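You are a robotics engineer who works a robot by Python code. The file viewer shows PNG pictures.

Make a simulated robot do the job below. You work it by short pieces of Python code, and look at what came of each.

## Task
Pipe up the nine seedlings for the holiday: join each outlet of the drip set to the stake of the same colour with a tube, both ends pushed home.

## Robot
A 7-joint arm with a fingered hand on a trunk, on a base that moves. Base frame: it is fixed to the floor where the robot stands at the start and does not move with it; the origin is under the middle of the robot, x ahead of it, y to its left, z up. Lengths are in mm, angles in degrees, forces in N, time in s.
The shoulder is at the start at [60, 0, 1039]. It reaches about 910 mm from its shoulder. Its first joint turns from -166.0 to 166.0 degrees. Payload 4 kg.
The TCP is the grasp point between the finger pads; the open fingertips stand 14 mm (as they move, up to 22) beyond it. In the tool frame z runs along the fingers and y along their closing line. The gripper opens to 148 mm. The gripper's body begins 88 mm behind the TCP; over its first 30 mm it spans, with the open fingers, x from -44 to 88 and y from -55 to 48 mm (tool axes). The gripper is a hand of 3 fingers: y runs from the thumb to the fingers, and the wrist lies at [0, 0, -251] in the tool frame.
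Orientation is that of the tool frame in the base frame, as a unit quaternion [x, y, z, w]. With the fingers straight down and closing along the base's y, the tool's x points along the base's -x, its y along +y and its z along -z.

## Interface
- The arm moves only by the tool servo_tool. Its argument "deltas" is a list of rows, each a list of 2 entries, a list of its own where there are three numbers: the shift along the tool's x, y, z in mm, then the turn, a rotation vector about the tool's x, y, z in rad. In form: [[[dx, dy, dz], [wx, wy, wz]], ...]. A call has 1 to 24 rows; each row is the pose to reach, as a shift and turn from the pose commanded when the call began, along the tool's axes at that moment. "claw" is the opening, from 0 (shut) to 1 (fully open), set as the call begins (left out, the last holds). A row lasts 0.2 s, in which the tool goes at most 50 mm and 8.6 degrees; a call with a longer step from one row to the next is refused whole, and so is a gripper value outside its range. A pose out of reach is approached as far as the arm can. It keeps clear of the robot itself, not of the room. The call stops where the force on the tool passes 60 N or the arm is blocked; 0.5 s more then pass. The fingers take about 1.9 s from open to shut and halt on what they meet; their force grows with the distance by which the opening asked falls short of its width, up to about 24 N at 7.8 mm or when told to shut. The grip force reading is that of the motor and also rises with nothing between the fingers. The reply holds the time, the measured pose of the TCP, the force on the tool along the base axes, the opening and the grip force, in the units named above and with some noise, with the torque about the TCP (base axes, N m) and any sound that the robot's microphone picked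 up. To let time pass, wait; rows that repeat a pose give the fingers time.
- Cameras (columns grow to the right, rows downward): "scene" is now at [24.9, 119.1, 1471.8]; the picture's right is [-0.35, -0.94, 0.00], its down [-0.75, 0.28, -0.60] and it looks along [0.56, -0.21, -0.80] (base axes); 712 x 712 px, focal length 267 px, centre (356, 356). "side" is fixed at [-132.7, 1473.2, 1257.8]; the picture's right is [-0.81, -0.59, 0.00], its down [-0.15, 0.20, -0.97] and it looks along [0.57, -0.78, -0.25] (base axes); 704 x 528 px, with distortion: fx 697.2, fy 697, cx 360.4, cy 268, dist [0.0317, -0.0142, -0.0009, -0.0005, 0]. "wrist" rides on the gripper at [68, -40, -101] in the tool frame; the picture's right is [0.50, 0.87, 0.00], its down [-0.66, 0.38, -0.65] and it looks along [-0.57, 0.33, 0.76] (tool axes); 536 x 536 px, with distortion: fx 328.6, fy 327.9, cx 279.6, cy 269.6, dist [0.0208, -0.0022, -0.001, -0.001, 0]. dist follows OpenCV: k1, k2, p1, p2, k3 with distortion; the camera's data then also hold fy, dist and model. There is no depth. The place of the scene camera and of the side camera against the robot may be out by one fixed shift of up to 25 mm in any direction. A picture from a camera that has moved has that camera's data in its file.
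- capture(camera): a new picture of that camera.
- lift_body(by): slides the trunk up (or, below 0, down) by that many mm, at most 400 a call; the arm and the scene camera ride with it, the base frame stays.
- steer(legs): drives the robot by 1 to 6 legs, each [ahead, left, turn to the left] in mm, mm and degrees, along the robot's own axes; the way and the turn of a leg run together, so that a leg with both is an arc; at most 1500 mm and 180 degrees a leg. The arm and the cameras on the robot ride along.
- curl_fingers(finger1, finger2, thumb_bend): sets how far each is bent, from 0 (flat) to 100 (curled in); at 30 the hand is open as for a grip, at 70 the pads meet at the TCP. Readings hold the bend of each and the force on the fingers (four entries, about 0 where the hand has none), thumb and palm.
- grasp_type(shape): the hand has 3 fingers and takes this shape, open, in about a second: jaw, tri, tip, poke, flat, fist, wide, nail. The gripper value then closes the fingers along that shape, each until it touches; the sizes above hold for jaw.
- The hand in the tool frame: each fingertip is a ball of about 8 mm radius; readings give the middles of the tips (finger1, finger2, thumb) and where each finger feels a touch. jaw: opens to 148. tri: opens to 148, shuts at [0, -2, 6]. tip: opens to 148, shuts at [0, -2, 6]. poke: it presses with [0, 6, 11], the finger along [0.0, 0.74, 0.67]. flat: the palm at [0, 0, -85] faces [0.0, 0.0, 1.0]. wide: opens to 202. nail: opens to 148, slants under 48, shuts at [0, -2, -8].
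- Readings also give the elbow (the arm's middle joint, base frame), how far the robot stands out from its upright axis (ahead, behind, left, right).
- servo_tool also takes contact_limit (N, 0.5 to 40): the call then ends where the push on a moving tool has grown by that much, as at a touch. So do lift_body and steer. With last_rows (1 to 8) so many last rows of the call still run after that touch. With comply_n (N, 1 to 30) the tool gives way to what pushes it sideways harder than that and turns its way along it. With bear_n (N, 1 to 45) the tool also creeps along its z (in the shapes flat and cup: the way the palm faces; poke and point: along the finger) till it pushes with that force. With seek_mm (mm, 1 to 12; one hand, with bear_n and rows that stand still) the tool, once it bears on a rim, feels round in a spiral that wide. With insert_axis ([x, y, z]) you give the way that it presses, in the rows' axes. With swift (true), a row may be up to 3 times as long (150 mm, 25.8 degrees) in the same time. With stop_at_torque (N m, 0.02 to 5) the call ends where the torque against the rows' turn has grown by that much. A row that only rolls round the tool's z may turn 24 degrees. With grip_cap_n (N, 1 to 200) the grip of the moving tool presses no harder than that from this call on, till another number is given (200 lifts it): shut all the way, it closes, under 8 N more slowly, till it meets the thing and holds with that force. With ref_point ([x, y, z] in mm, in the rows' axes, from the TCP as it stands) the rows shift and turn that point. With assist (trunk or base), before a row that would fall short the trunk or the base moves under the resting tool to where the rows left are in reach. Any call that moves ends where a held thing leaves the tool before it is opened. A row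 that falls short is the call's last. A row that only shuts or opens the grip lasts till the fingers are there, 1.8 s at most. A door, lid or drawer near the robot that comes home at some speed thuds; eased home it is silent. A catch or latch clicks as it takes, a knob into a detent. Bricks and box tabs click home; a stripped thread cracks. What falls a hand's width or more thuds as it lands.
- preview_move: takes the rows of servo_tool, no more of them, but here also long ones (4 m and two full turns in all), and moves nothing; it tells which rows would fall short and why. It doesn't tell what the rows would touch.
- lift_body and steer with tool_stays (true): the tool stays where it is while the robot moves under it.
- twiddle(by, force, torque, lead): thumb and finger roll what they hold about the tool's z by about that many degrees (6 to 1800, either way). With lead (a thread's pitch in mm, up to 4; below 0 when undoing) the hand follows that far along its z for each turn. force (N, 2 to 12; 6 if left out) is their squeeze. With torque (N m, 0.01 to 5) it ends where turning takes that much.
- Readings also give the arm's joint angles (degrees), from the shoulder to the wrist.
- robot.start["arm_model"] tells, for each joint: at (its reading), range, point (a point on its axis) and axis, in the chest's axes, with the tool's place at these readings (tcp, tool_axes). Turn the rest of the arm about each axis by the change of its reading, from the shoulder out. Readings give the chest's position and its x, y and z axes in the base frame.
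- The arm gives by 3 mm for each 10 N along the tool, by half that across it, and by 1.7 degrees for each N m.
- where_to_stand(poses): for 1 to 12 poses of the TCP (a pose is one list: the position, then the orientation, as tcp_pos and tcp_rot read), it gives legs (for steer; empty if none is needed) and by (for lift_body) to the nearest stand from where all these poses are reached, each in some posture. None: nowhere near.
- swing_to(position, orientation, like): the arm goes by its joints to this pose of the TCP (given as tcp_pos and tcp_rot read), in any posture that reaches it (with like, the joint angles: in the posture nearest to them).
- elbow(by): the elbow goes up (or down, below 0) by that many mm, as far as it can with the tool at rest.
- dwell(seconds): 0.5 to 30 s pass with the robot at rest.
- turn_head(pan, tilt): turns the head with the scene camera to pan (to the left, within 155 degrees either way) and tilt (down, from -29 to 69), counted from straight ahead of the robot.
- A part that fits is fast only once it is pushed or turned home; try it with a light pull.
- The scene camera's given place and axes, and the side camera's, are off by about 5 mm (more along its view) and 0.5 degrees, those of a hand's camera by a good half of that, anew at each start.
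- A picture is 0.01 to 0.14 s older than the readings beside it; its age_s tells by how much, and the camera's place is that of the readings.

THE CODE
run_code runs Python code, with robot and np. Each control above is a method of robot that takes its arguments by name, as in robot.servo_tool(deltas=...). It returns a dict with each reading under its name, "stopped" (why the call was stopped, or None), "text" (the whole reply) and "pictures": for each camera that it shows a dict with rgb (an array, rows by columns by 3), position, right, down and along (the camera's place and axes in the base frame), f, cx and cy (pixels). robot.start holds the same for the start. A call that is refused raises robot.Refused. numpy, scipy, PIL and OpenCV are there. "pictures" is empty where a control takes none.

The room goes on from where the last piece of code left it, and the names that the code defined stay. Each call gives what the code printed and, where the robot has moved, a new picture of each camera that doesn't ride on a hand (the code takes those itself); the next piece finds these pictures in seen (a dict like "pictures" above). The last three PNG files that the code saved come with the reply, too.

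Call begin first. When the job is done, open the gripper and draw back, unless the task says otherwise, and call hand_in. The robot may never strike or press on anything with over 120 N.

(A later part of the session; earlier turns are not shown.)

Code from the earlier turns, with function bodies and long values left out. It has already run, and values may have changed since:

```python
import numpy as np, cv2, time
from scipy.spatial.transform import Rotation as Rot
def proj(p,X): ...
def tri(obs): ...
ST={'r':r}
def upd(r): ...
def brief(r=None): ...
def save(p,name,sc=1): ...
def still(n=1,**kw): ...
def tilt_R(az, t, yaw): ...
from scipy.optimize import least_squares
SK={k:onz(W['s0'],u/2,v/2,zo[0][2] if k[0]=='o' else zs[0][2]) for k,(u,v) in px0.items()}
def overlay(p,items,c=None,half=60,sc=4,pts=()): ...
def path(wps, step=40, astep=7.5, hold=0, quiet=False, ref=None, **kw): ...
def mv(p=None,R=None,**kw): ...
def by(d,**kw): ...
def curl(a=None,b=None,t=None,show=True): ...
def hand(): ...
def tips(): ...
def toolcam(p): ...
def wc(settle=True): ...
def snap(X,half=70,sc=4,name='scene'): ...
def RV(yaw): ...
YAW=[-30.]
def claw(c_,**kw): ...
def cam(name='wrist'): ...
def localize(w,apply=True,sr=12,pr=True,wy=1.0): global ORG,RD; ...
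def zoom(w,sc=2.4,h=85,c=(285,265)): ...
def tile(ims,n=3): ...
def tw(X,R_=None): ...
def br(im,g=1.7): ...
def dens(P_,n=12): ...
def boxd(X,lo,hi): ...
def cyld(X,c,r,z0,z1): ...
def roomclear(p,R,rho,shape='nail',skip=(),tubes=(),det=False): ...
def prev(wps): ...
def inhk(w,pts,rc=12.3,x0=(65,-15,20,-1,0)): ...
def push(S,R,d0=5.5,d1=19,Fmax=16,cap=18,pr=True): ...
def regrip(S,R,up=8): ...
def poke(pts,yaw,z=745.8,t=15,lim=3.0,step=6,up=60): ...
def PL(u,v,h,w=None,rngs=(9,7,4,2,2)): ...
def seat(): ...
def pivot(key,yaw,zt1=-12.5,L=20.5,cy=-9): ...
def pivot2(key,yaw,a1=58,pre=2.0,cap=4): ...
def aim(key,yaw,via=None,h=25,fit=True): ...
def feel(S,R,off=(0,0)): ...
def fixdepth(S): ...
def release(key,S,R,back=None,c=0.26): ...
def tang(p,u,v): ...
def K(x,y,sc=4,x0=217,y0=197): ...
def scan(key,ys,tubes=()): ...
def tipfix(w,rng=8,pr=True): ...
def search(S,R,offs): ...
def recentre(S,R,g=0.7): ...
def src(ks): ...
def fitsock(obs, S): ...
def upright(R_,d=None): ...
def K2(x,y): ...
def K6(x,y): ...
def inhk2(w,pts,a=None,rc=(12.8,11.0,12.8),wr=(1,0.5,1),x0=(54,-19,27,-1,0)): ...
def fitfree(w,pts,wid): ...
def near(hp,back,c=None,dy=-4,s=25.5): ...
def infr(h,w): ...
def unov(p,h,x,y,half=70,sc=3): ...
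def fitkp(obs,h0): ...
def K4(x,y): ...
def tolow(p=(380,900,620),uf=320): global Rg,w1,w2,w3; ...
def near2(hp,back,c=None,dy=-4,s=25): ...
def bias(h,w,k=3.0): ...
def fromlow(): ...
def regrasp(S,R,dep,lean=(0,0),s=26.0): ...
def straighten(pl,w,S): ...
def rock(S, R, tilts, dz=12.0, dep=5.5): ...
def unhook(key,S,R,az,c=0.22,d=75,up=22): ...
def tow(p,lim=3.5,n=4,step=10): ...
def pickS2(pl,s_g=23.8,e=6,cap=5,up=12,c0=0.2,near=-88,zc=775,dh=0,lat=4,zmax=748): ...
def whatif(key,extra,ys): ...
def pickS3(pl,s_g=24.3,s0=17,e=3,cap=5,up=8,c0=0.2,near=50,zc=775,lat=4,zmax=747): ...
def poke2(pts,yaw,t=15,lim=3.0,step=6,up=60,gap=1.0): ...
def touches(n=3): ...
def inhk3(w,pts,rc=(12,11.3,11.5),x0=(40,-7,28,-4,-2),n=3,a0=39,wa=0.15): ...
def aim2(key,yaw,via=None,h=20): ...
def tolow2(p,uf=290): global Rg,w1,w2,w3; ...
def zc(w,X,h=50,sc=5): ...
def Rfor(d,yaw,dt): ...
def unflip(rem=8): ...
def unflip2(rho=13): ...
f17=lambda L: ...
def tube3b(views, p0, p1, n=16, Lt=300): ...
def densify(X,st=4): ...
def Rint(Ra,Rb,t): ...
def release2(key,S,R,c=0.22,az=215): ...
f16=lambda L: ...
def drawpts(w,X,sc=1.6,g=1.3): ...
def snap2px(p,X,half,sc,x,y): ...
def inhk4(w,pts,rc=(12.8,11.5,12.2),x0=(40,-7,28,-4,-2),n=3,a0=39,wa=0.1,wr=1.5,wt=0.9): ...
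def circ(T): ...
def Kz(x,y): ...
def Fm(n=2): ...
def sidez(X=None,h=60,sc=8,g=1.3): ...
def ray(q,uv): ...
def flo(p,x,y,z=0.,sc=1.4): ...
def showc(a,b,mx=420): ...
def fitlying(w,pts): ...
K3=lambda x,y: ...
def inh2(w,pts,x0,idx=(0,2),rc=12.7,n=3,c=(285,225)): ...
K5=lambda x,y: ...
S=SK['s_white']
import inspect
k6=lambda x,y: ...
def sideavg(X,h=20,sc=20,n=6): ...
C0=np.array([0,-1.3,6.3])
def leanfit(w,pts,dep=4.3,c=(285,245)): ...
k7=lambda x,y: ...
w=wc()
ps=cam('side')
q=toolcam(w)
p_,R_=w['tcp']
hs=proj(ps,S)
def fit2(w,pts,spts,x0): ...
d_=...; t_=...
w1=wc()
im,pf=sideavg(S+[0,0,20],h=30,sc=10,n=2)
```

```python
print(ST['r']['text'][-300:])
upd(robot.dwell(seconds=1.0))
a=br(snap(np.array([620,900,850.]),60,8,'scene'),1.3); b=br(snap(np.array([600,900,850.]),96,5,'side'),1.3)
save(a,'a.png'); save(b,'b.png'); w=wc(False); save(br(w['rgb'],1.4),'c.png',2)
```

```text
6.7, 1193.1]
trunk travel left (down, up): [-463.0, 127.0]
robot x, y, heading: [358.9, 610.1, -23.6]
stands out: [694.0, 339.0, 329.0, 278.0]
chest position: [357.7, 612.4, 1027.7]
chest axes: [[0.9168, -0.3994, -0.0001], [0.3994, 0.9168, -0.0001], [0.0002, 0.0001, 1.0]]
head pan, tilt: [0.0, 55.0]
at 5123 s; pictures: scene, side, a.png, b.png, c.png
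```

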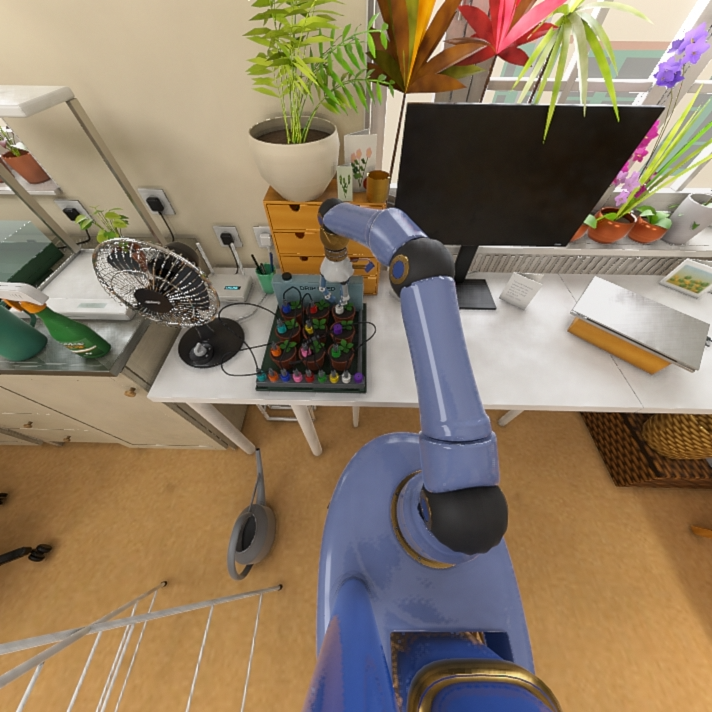

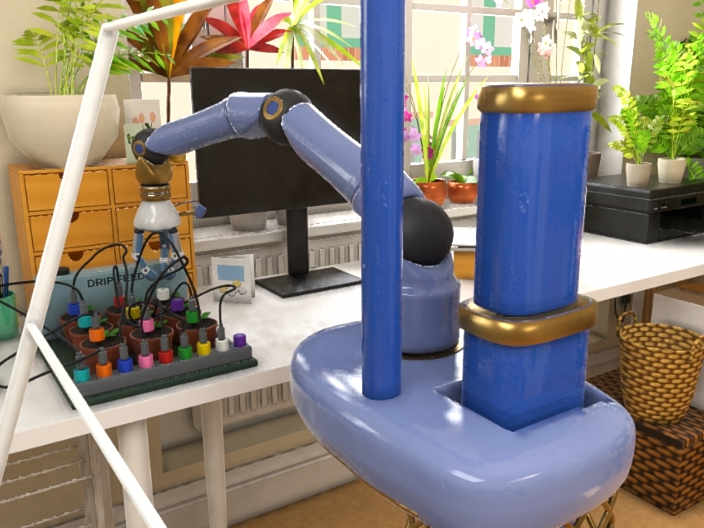

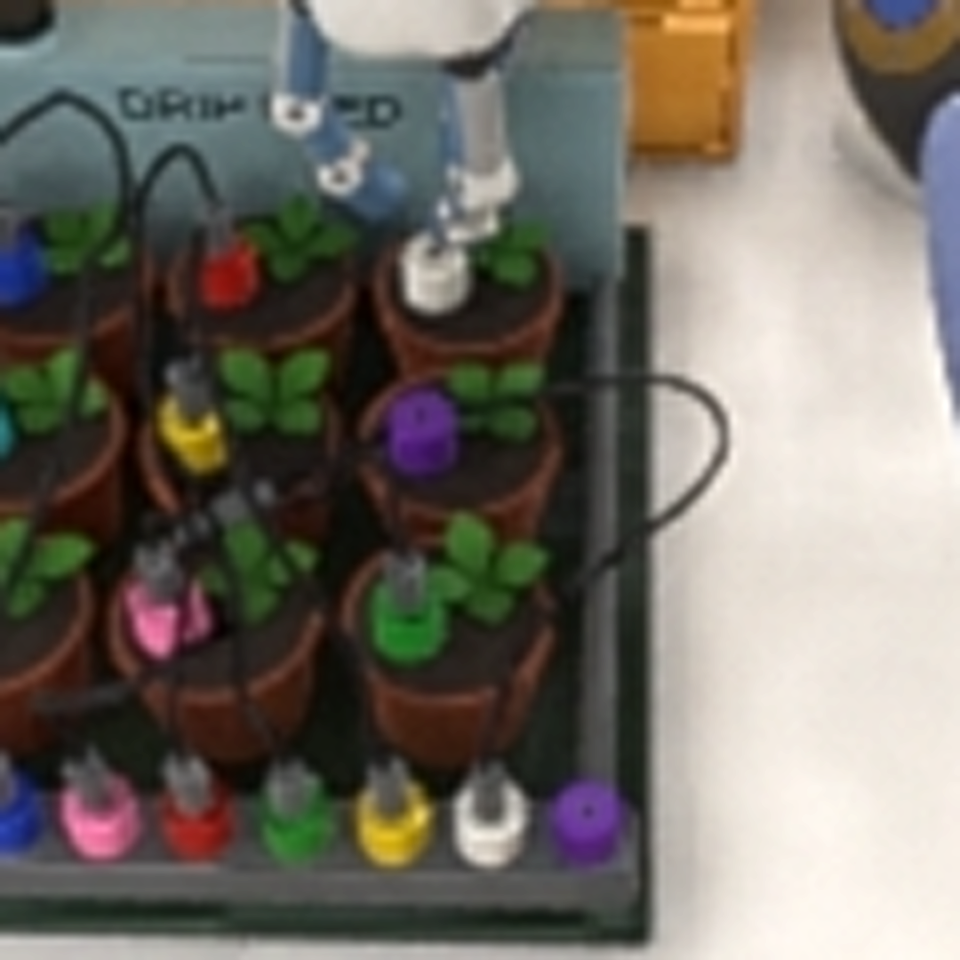

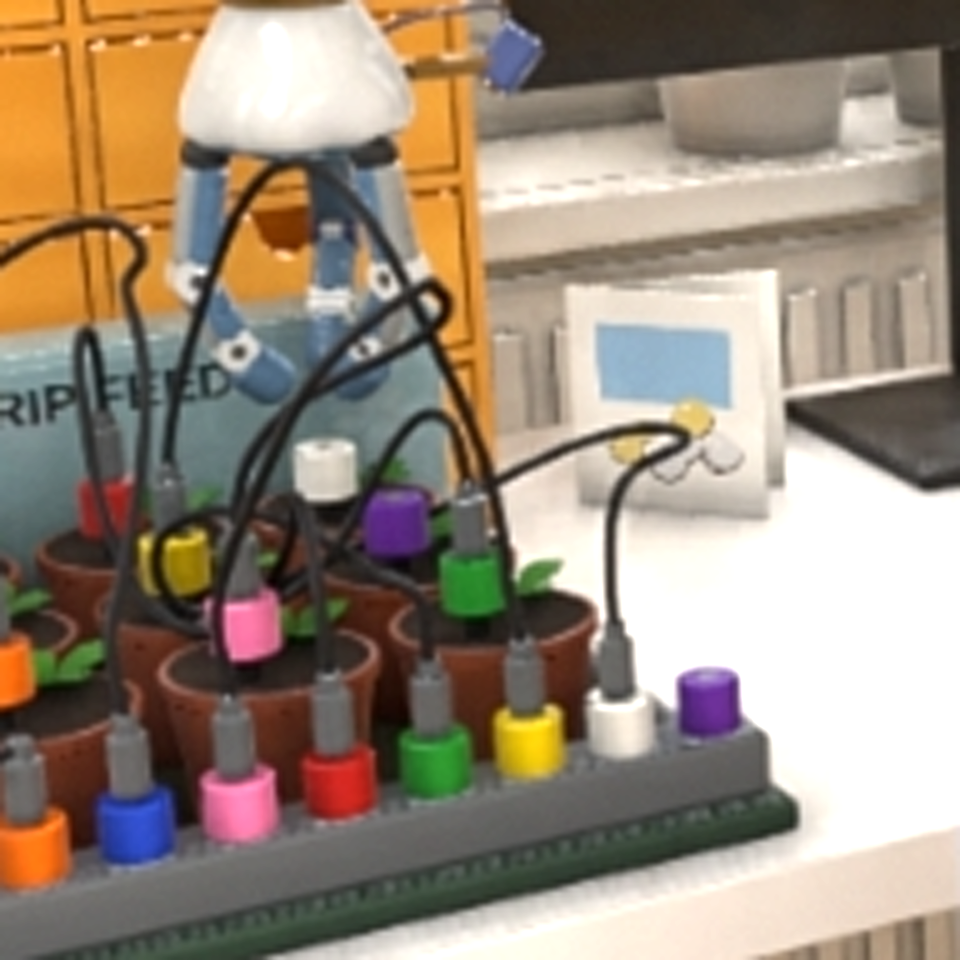

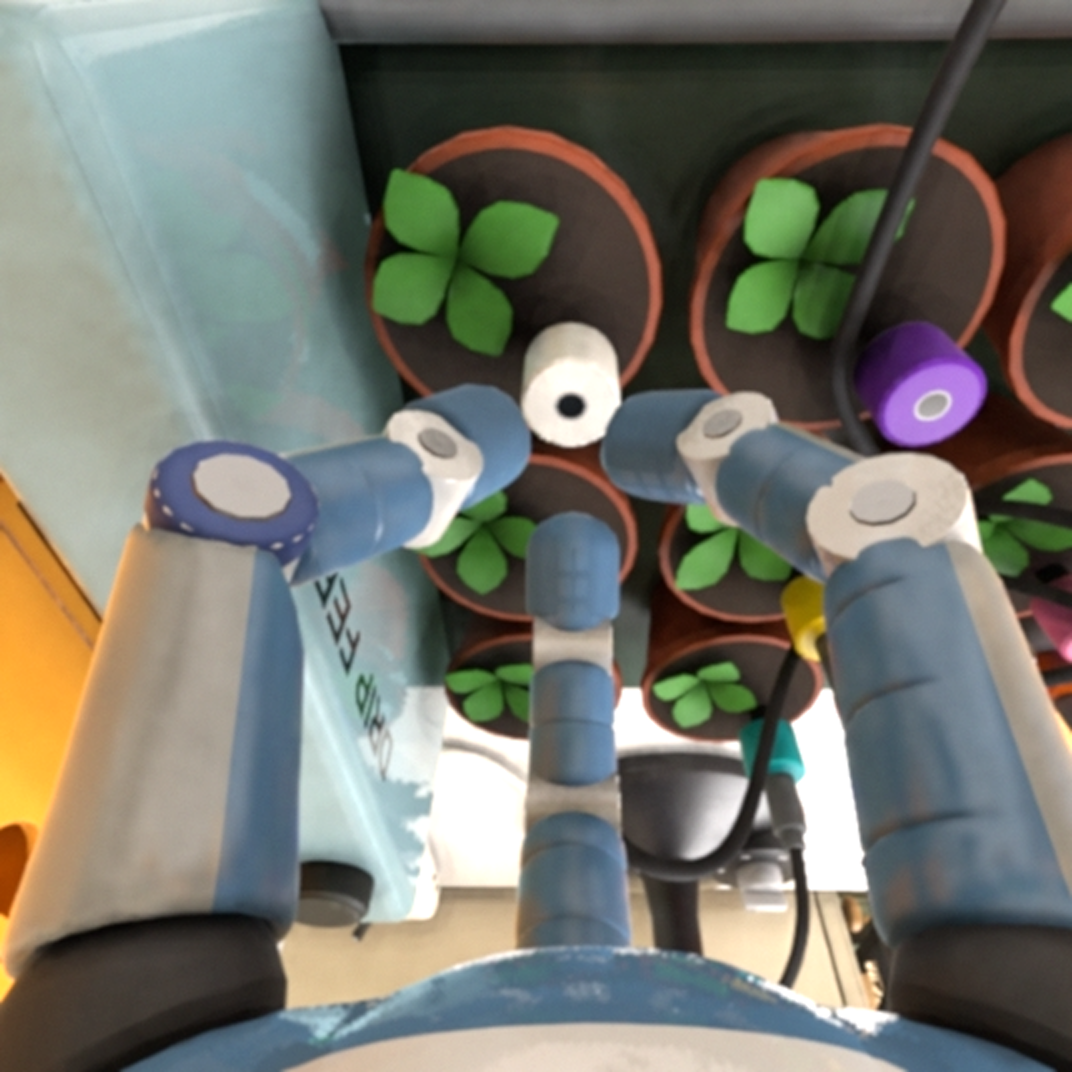

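```python
R=RV(60)
r=path([((730,900,920),R),((720,850,960),R)],step=12,contact_limit=4,quiet=True)
claw(0.0,grip_cap_n=200)
r=mv((640,860,990),R,step=20,quiet=True); brief()
w1=wc(); localize(w1,apply=False); save(br(w1['rgb'],1.5),'a.png',2)
r=mv((600,835,990),RV(75),step=20,quiet=True); brief()
w2=wc(); save(br(w2['rgb'],1.5),'b.png',2)
```

```text
t 5131.0 pos [638.48 864.08 988.58] F [0.37 0.39 0.  ] w 0.0 gf 24.1 q [6, 30, 33, 82, -17, 72, -120] stop None 
loc n 3 shift [-1.14 -1.29  0.66  0.19] res 0.29
t 5132.5 pos [599.34 834.45 988.88] F [ 0.09  0.04 -0.6 ] w 0.0 gf 23.8 q [14, 23, 37, 94, -15, 68, -137] stop None
at 5133 s; pictures: scene, side, a.png, b.png
```

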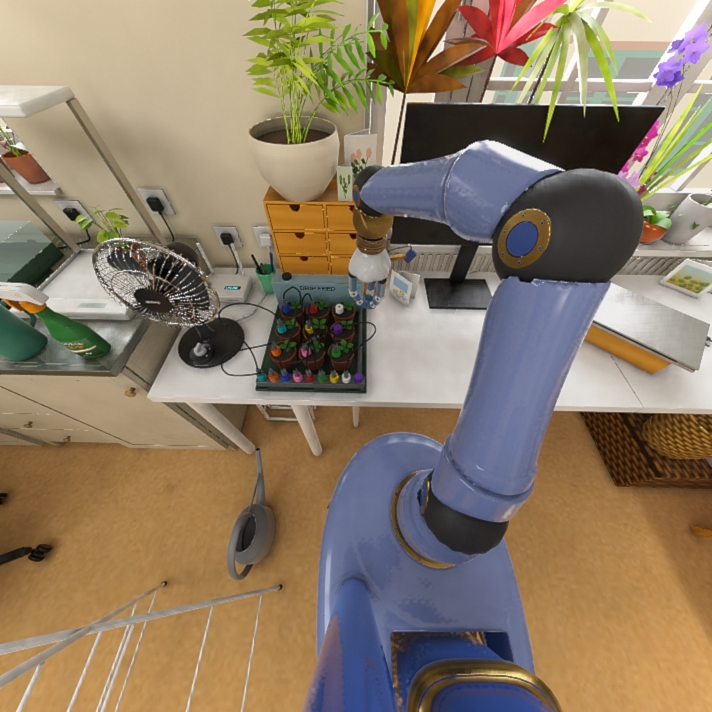

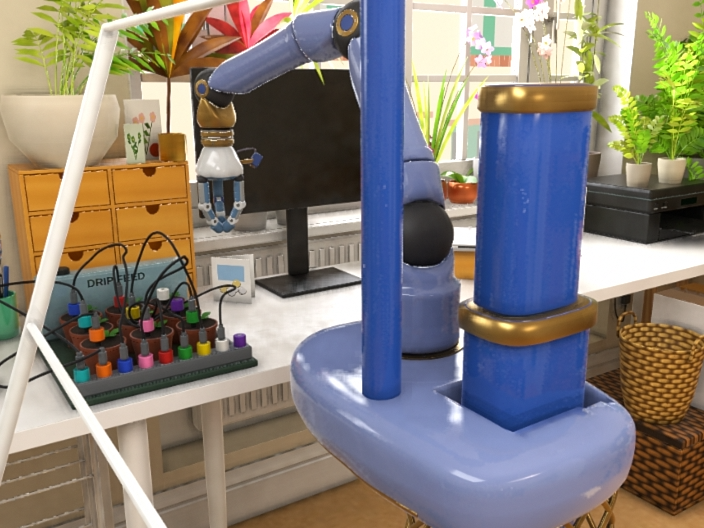

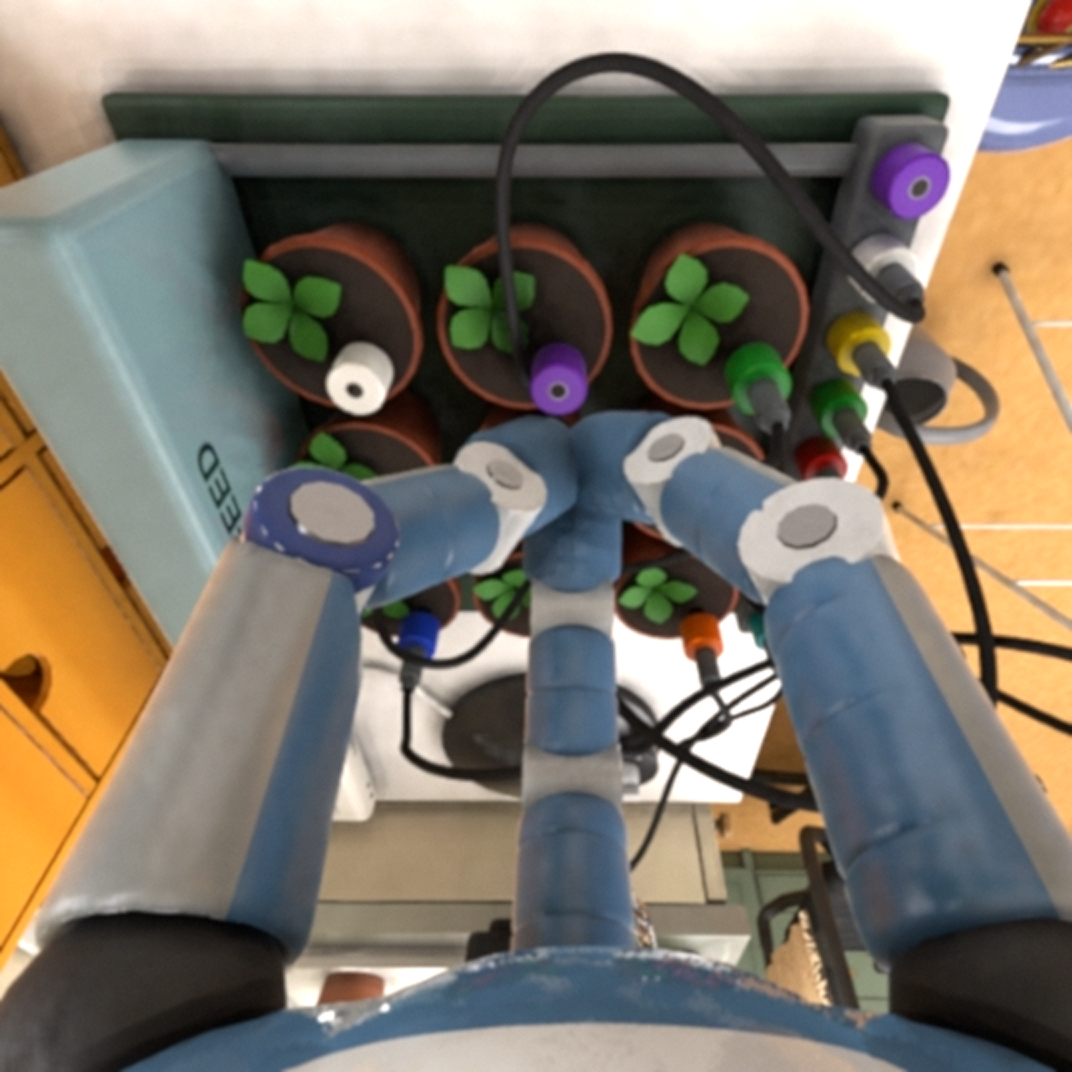

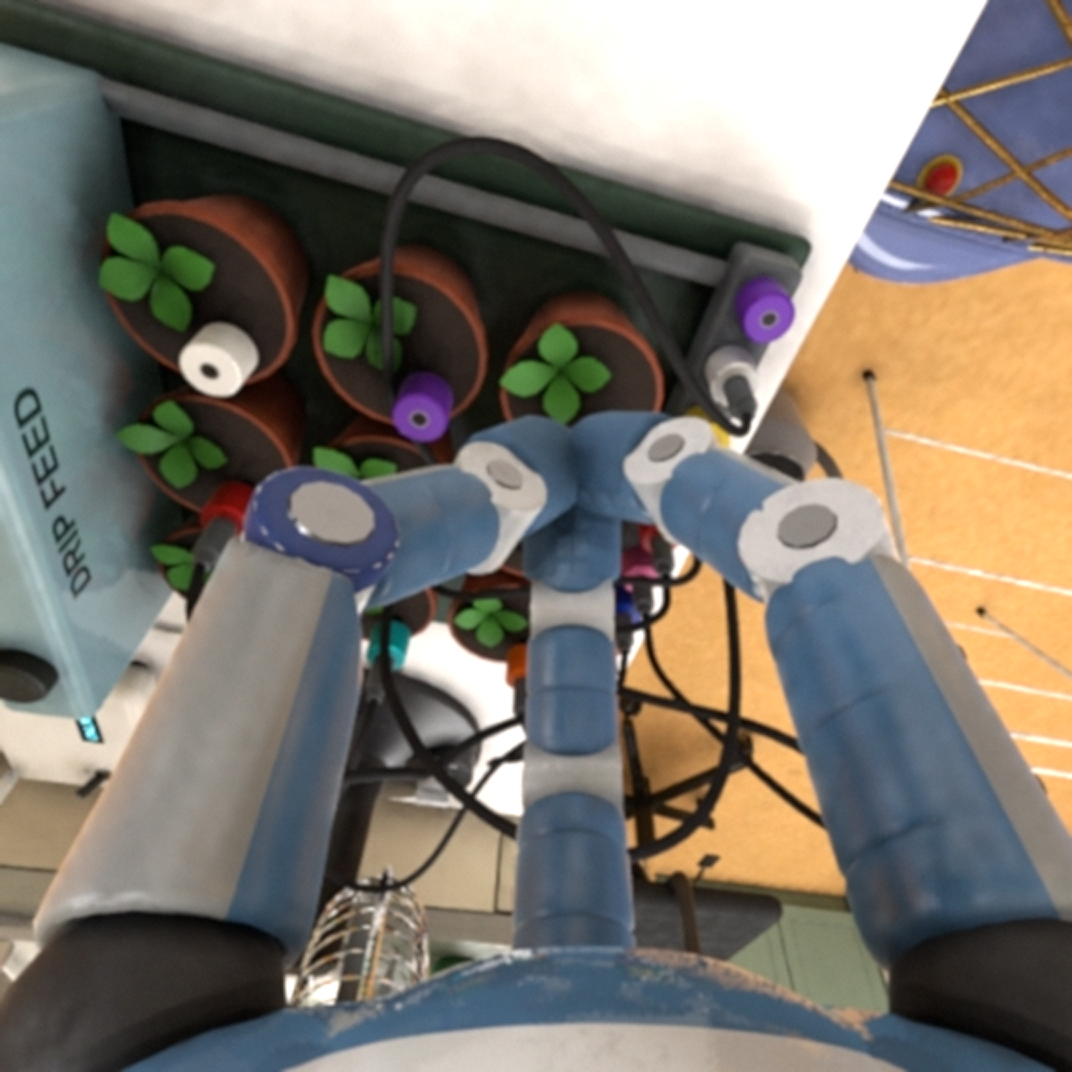

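```python
claw(0.6)
w2=wc(); save(br(zoom(w2,4,110,(260,230)),1.9),'a.png')
r=mv((660,860,980),RV(50),step=20,quiet=True)
w3=wc(); save(br(zoom(w3,4,110,(300,240)),1.9),'b.png')
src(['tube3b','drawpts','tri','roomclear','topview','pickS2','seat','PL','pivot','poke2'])
```

```text
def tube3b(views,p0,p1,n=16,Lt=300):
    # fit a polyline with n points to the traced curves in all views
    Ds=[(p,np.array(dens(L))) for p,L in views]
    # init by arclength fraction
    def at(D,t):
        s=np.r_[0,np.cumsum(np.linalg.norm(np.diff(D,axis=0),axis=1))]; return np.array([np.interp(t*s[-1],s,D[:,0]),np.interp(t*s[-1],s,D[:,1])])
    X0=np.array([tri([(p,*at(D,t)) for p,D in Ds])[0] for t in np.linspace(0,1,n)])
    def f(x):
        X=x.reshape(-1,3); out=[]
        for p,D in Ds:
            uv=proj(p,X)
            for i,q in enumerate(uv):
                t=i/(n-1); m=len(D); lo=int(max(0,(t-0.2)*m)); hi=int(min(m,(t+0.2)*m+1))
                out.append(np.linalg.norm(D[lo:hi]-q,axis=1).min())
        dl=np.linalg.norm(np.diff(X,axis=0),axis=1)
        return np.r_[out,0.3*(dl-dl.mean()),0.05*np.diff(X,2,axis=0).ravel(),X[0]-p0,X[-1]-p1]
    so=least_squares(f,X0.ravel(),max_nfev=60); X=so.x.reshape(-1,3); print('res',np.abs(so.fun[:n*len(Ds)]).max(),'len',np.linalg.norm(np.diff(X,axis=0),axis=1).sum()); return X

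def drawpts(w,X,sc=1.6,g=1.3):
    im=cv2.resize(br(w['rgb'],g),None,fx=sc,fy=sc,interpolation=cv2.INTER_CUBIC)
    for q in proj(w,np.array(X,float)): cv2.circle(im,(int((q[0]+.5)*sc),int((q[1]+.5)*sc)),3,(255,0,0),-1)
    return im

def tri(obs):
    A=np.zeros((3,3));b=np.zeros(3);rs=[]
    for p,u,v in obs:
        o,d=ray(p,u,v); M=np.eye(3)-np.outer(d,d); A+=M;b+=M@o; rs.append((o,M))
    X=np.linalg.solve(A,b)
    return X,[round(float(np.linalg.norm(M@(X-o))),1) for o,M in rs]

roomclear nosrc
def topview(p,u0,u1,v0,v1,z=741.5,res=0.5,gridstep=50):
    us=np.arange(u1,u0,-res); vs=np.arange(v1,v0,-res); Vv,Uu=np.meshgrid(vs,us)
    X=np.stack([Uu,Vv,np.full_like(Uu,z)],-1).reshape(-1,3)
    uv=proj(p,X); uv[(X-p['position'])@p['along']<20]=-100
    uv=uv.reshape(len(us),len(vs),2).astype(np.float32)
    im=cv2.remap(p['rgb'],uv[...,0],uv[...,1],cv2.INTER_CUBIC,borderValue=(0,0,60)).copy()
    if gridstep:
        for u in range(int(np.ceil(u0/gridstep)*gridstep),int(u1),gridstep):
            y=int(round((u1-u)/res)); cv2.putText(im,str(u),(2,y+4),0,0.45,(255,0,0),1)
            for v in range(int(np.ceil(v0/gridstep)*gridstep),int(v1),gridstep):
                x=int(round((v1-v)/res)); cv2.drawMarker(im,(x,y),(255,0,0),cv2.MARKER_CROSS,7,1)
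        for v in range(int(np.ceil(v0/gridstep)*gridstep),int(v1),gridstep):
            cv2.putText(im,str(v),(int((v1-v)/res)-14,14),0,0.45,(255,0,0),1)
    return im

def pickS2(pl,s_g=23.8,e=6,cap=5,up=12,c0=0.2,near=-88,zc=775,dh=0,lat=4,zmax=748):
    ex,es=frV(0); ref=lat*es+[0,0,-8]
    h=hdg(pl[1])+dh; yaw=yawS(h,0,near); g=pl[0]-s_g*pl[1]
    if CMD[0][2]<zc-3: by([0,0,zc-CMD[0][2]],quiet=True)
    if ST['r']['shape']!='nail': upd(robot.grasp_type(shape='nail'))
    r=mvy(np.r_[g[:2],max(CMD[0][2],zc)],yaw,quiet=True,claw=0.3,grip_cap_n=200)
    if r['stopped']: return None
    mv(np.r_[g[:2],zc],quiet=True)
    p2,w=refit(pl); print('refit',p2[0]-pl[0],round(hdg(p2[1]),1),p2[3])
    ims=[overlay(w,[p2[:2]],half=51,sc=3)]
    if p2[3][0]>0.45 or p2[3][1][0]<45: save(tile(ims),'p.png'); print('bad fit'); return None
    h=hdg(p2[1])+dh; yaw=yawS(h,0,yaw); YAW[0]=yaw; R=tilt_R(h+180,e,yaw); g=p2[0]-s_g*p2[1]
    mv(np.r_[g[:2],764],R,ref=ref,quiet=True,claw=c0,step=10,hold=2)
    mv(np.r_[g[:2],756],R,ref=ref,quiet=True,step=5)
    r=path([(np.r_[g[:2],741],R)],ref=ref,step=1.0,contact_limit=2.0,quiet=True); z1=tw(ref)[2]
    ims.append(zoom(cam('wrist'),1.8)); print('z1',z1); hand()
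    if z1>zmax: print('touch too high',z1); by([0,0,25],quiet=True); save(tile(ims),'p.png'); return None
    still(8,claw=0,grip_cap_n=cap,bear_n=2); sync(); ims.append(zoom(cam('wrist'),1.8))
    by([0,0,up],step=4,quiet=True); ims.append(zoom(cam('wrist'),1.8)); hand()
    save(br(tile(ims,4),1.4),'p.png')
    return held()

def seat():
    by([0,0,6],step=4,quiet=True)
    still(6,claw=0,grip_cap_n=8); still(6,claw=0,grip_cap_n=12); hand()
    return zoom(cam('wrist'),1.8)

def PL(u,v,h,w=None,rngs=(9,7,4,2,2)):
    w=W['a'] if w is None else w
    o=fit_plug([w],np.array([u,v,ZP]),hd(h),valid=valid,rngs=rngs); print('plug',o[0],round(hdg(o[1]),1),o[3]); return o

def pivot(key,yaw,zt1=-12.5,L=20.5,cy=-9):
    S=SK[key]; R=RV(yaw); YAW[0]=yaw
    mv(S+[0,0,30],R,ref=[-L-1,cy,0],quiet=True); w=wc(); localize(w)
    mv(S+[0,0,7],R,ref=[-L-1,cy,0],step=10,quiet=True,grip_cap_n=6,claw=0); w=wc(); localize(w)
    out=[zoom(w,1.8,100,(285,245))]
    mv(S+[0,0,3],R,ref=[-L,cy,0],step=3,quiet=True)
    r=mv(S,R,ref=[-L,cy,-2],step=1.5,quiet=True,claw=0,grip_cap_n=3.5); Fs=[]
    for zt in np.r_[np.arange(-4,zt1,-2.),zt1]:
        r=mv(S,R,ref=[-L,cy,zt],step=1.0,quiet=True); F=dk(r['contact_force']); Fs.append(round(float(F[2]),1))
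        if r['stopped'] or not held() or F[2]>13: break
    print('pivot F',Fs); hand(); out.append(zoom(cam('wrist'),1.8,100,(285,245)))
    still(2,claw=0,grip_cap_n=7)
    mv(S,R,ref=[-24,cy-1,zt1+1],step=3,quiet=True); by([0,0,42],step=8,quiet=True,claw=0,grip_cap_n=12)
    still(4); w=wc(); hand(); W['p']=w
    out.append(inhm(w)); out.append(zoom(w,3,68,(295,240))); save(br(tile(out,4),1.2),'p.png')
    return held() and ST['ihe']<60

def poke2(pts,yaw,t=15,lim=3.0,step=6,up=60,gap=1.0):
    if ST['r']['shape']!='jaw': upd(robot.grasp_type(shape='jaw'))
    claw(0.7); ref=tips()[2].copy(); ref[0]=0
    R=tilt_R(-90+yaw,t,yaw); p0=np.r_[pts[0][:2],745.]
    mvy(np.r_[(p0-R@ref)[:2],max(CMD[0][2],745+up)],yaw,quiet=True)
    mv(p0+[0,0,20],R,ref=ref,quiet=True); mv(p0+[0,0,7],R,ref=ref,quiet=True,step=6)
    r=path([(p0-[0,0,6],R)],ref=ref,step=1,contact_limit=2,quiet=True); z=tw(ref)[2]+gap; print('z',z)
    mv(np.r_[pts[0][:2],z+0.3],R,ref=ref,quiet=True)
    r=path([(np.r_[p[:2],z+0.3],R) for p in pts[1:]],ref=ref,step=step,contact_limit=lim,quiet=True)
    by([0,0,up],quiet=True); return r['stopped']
at 5137 s; pictures: scene, side, a.png, b.png
```

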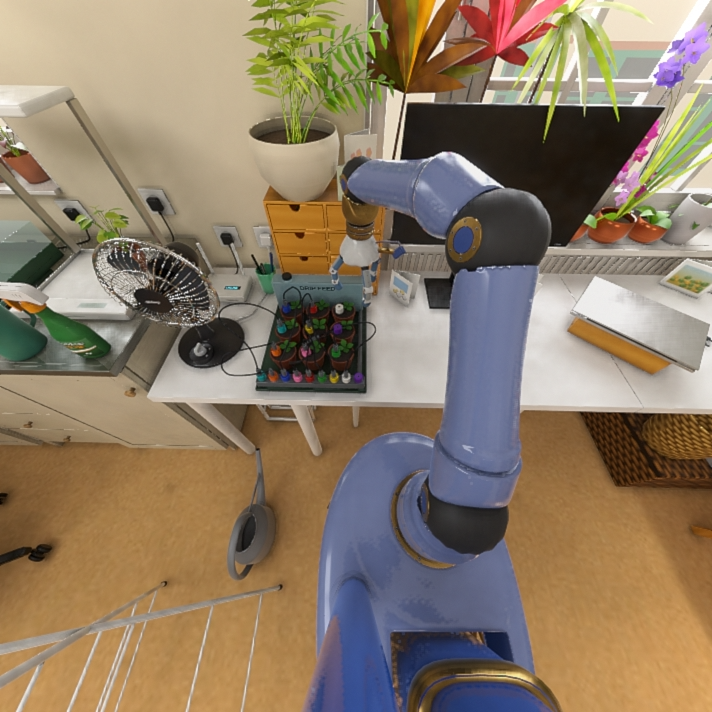

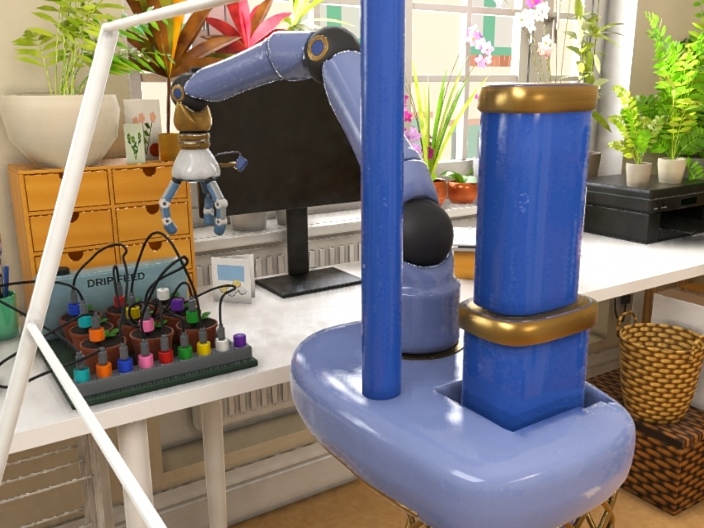

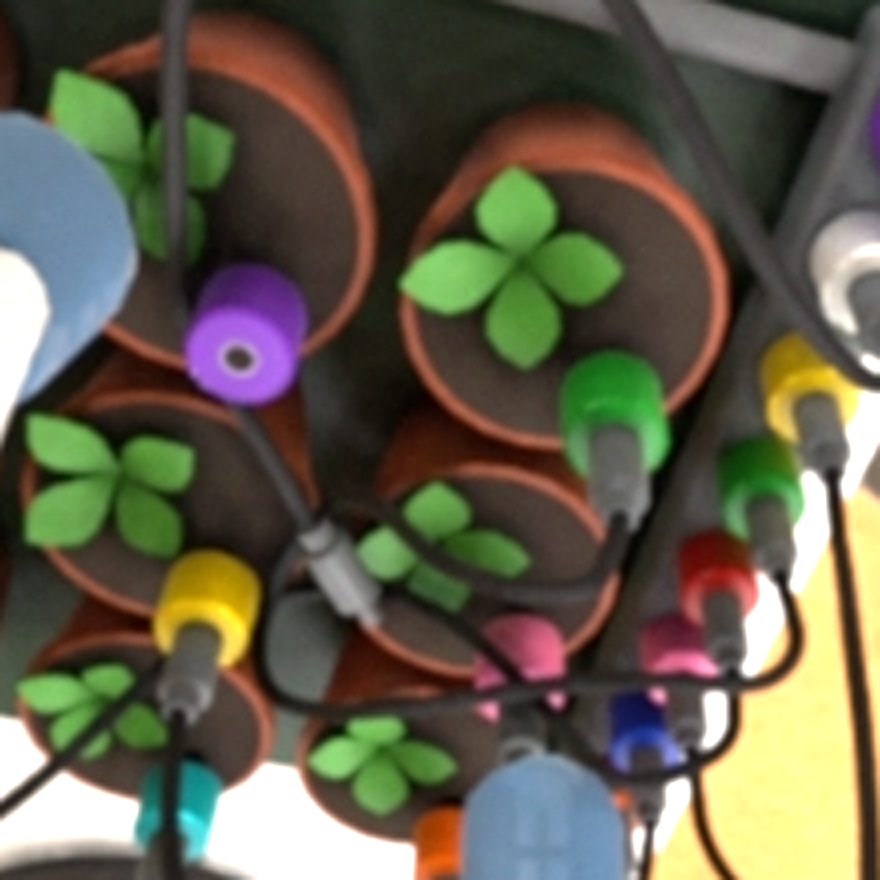

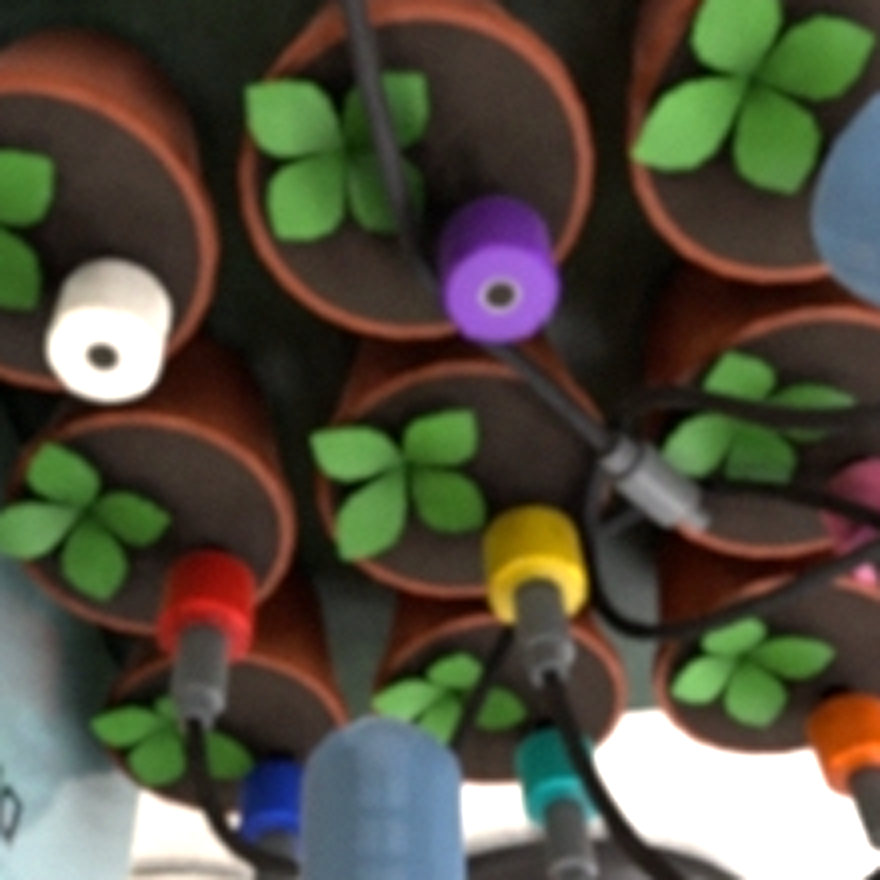

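```python
ps=cam('side'); c_=proj(ps,np.array([600,900,850.])); x0=int(c_[0]-96); y0=int(c_[1]-96)
Ls=[(np.array(p)+.5)/5-.5+[x0,y0] for p in [(612,625),(610,540),(620,490),(655,455),(688,437),(650,428),(590,437),(540,460),(495,487),(440,522)]]
L1=[(np.array(p)+.5)/2-.5 for p in [(912,298),(915,312),(870,285),(820,230),(770,165),(720,110),(670,75),(620,62),(570,72),(530,105),(508,155),(504,210),(508,280),(518,350)]]
print('side offs',proj(ps,SK['s_purple'])-[x0,y0], (np.array([398,496])+.5)/5-.5)
Ls=[p+(proj(ps,SK['s_purple'])-[x0,y0]-((np.array([398,496])+.5)/5-.5)) for p in Ls]
# intersect side rays with the wrist curve
D1=np.array(dens(L1))
pts=[]
for p in np.array(dens(Ls))[::12]:
    o,d=ray(ps,*p); ts=np.arange(700,1150,0.5); X=o+ts[:,None]*d; uv=proj(w1,X)
    e=np.array([np.linalg.norm(D1-q,axis=1).min() for q in uv])
    loc=[i for i in range(1,len(e)-1) if e[i]<=e[i-1] and e[i]<e[i+1] and e[i]<4]
    print(p.round(0),[X[i].round(0) for i in loc])
```

```text
side offs [79.32 98.68] [79.2 98.8]
[220. 324.] []
[220. 307.] []
[222. 297.] []
[229. 290.] []
[235. 287.] []
[228. 285.] []
[216. 287.] []
[206. 291.] []
[197. 297.] []
[186. 304.] []
at 5137 s; pictures: none, as the robot has not moved
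```

```python
print(ps['position'])
for p in np.array(dens(Ls))[::8]:
    o,d=ray(ps,*p); d0=np.linalg.norm(np.array([600,880,860])-o); ts=np.arange(d0-170,d0+150,0.5); X=o+ts[:,None]*d; uv=proj(w1,X)
    e=np.array([np.linalg.norm(D1-q,axis=1).min() for q in uv])
    loc=[i for i in range(1,len(e)-1) if e[i]<=e[i-1] and e[i]<e[i+1] and e[i]<8]
    out=[]
    for i in loc:
        if not out or np.linalg.norm(X[i]-out[-1])>6: out.append(X[i].round(0))
    print(p.round(0),out)
```

```text
[-657.7  1339.68 1240.55]
[220. 324.] [array([496., 892., 822.]), array([503., 890., 819.]), array([509., 887., 817.]), array([515., 885., 815.]), array([657., 830., 764.])]
[220. 313.] [array([507., 888., 840.]), array([513., 885., 838.]), array([518., 883., 836.]), array([523., 881., 834.]), array([657., 829., 788.])]
[220. 304.] [array([514., 882., 854.]), array([520., 880., 852.]), array([526., 878., 851.]), array([532., 876., 849.]), array([656., 827., 808.])]
[222. 297.] [array([520., 877., 865.]), array([525., 875., 863.]), array([535., 871., 860.]), array([655., 824., 822.])]
[226. 293.] [array([525., 865., 871.]), array([533., 862., 868.]), array([547., 857., 864.]), array([554., 854., 862.]), array([648., 816., 832.])]
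[231. 289.] [array([569., 838., 862.]), array([639., 809., 841.])]
[235. 287.] [array([588., 821., 860.]), array([594., 818., 858.]), array([600., 816., 856.]), array([605., 813., 855.]), array([611., 811., 853.]), array([618., 808., 851.]), array([625., 805., 849.])]
[230. 286.] [array([568., 839., 870.]), array([641., 809., 848.])]
[224. 286.] [array([530., 868., 884.]), array([536., 865., 882.]), array([543., 863., 880.]), array([653., 819., 847.])]
[216. 287.] [array([660., 833., 845.])]
[209. 290.] [array([662., 847., 840.])]
[203. 293.] [array([662., 861., 835.])]
[197. 297.] [array([663., 874., 830.])]
[189. 302.] [array([662., 890., 823.])]
at 5137 s; pictures: none, as the robot has not moved
```

```python
claw(0.35)
mv((705,850,935),RV(60),step=20,quiet=True); wa=wc(); localize(wa)
mv((635,860,945),RV(50),step=20,quiet=True); wb=wc(); localize(wb,apply=False)
X0=np.array([(525,875,863),(569,838,862),(600,816,856),(625,806,850),(648,814,848),(660,833,845),(662,847,840),(662,861,835),(663,874,830),(662,890,823)],float)
save(drawpts(wa,X0,1.8),'a.png'); save(drawpts(wb,X0,1.8),'b.png')
```

```text
loc n 2 shift [-1.67 -0.99 -0.53  0.14] res 0.14
loc n 2 shift [0.28 0.54 1.17 0.01] res 0.13
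at 5142 s; pictures: scene, side, a.png, b.png
```

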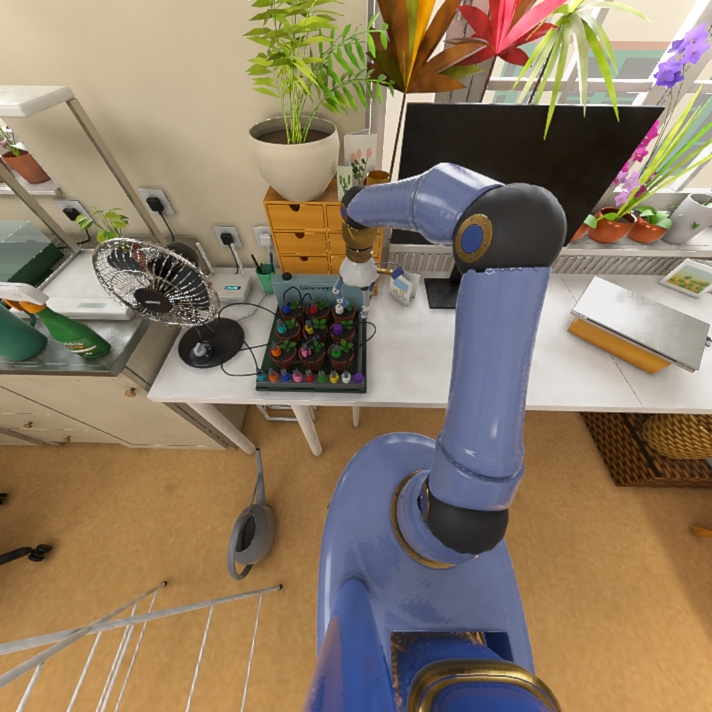

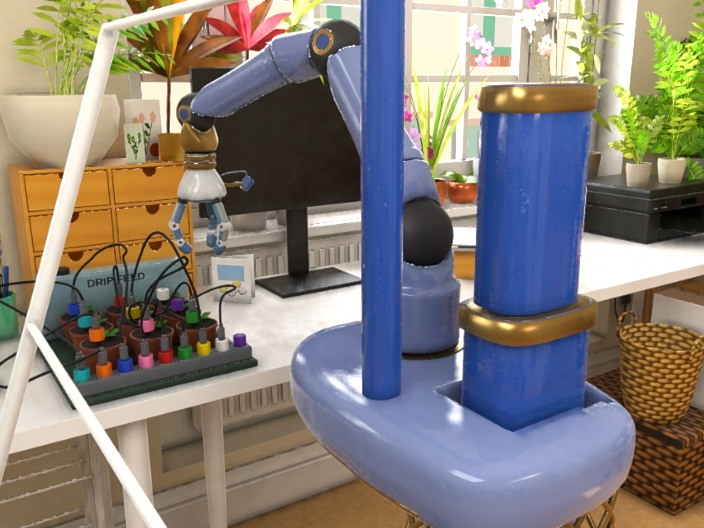

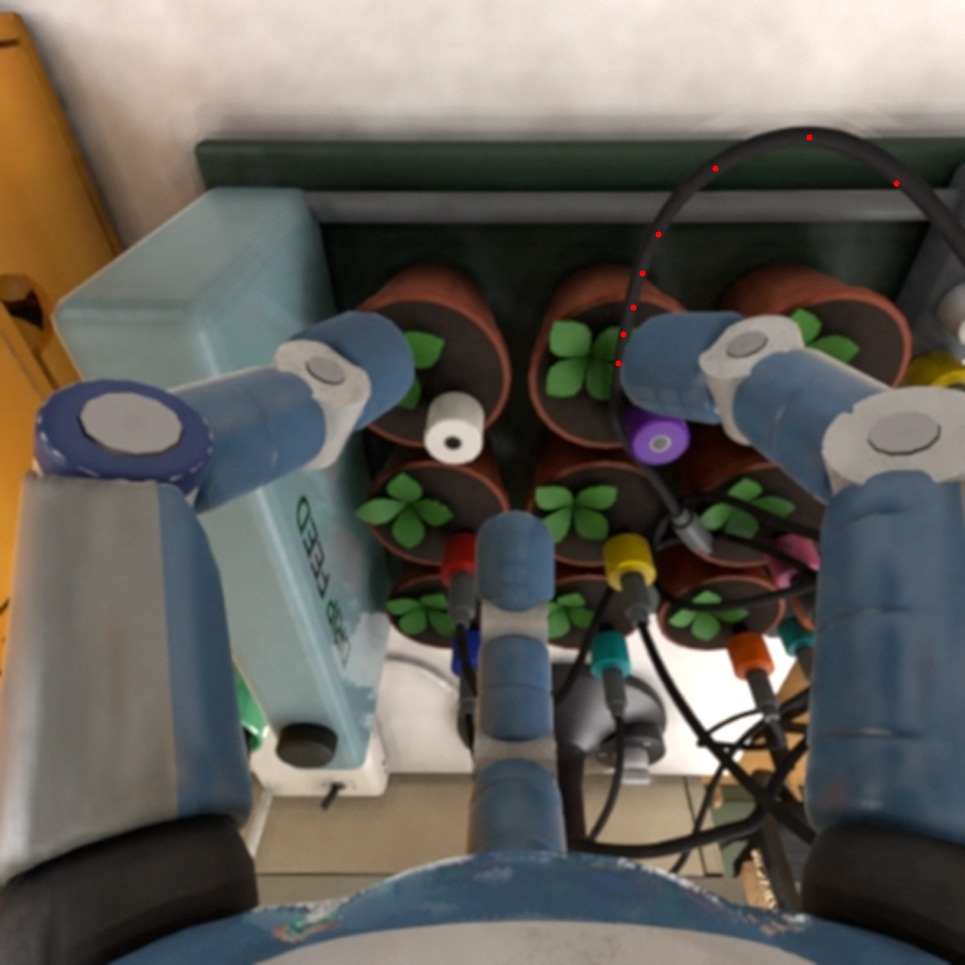

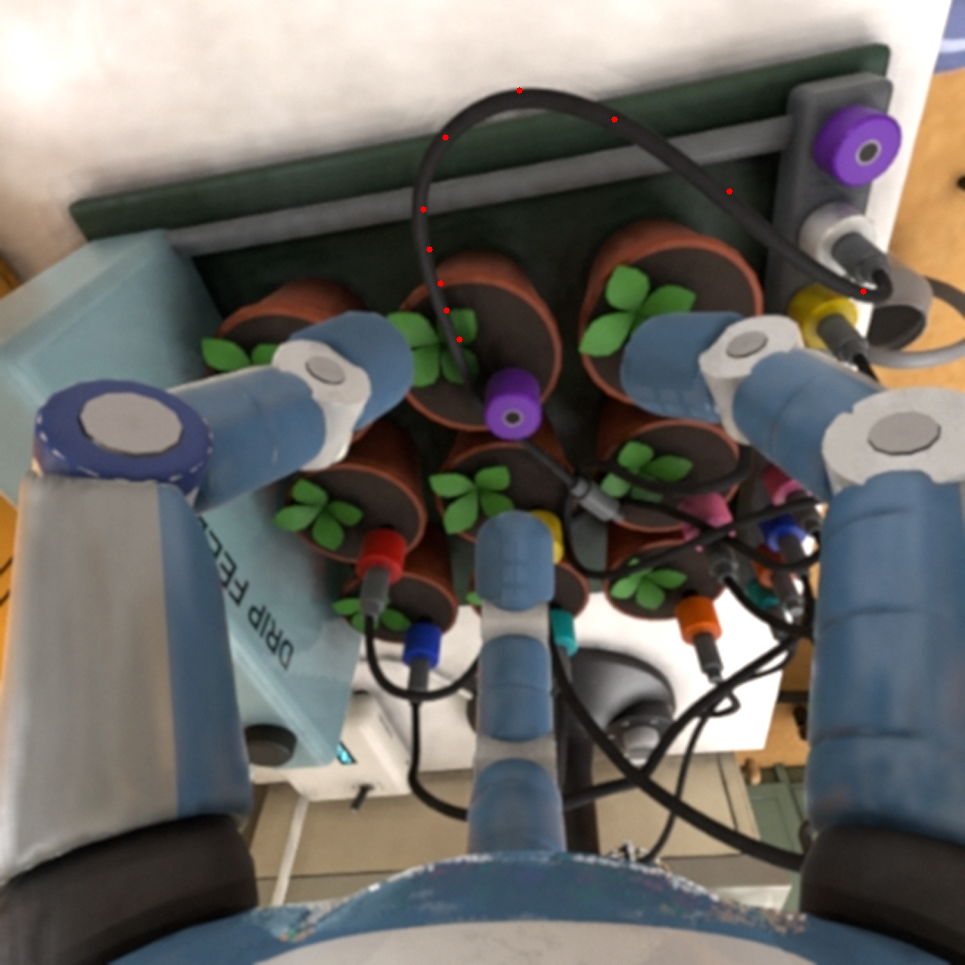

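```python
bootW=tri([(wa,680/1.8,515/1.8),(wb,578/1.8,490/1.8)]); print(bootW, tri([(wa,708/1.8,548/1.8),(wb,620/1.8,516/1.8)]))
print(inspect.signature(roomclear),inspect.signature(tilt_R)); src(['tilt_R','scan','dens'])
TW0=np.array([(499,884,825),(510,884,850),(525,873,865),(569,838,862),(600,815,857),(625,806,851),(648,814,849),(660,833,846),(662.5,847,841),(662.5,861,836),(663,874,831),(662,890,824),(655,925,812)],float)
def dens3(X,st=3):
    s=np.r_[0,np.cumsum(np.linalg.norm(np.diff(X,axis=0),axis=1))]; t=np.arange(0,s[-1],st); return np.stack([np.interp(t,s,X[:,i]) for i in range(3)],1)
TWd=dens3(TW0); print(len(TWd)*3)
def lean(yaw,az,e):  # wrist leans toward az by e
    return Rot.from_rotvec(np.r_[-np.sin(np.radians(az)),np.cos(np.radians(az)),0]*np.radians(e)).as_matrix()@RV(yaw)
G=np.array([662.5,852,839.5])
for yaw in (30,40,50,60):
    for az,e in ((270,15),(270,25),(290,25),(310,30),(290,35)):
        R=lean(yaw,az,e); p=G-R@C0
        print(yaw,az,e,roomclear(p,R,(26,26,26),'tri',(),[TWd]),roomclear(p,R,(26,26,26),'tri',(),[]), np.round(R.T@np.array([0.03,0.94,-0.33]),2))
```

```text
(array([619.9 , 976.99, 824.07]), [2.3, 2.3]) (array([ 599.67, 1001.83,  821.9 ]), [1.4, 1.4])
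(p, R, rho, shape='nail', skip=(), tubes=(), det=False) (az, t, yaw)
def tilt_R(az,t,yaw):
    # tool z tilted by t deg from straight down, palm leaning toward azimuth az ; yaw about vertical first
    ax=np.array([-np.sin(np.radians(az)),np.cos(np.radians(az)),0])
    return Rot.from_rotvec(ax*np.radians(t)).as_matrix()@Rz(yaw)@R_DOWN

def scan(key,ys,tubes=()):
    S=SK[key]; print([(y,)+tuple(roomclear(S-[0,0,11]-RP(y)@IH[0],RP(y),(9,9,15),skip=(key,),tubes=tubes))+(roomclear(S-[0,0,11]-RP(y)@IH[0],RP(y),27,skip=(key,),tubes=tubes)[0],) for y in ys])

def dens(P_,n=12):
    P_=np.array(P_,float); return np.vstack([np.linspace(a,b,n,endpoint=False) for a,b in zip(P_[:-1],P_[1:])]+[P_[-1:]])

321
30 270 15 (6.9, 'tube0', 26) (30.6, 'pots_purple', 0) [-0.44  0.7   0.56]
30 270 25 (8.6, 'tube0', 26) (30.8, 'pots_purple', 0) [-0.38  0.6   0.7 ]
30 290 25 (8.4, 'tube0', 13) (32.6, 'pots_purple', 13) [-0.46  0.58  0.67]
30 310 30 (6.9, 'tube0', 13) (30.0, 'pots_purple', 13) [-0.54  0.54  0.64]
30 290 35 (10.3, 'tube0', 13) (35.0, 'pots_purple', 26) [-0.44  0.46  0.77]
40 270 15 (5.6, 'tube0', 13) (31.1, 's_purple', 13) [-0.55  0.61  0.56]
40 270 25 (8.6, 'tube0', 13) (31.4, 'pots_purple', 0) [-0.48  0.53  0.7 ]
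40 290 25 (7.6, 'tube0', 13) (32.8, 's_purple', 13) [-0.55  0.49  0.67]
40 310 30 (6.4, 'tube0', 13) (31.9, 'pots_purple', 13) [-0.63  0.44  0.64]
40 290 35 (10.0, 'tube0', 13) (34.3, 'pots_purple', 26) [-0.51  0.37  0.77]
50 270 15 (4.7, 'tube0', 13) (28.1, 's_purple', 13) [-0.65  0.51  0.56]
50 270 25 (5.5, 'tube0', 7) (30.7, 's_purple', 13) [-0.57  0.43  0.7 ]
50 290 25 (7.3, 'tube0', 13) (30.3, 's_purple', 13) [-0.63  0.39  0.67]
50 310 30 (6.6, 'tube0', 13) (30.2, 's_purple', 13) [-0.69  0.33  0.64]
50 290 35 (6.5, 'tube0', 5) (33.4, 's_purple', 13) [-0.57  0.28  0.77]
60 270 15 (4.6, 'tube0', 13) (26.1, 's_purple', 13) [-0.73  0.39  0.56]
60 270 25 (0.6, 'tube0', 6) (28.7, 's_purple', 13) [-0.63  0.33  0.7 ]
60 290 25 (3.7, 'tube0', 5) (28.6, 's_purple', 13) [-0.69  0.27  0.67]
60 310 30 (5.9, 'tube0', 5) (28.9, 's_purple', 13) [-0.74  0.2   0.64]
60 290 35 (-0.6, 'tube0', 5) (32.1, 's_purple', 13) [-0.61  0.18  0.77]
at 5142 s; pictures: none, as the robot has not moved
```

```python
R=lean(40,280,30); YAW[0]=40
r=mv(G+[0,-10,60],R,ref=C0,step=15,quiet=True,claw=0.25); wa=wc(); localize(wa)
r=mv(G+[0,0,14],R,ref=C0,step=6,contact_limit=3,quiet=True); wa=wc()
r=mv(G,R,ref=C0,step=3,contact_limit=3,quiet=True); wb=wc(); hand(); brief()
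save(drawpts(wb,list(TW0[4:])+[tw(C0)],1.8),'a.png'); save(sidez(G,50,8),'b.png')
```

```text
loc n 1 shift [1.06 1.35 0.   0.  ] res 0.0
  tips [[23.0, 13.0, 5.6], [-23.4, 13.1, 5.8], [-0.7, -26.0, 6.0]] ff [0.0, 0.1, 0.0, 0.0, 0.0, 0.1] gf 0.0 touch None F [ 0.18  0.08 -0.3 ]
t 5149.1 pos [662.51 849.94 844.72] F [ 0.18  0.08 -0.3 ] w 35.6 gf 0.0 q [23, 49, 37, 88, 3, 52, -127] stop None
at 5149 s; pictures: scene, side, a.png, b.png
```

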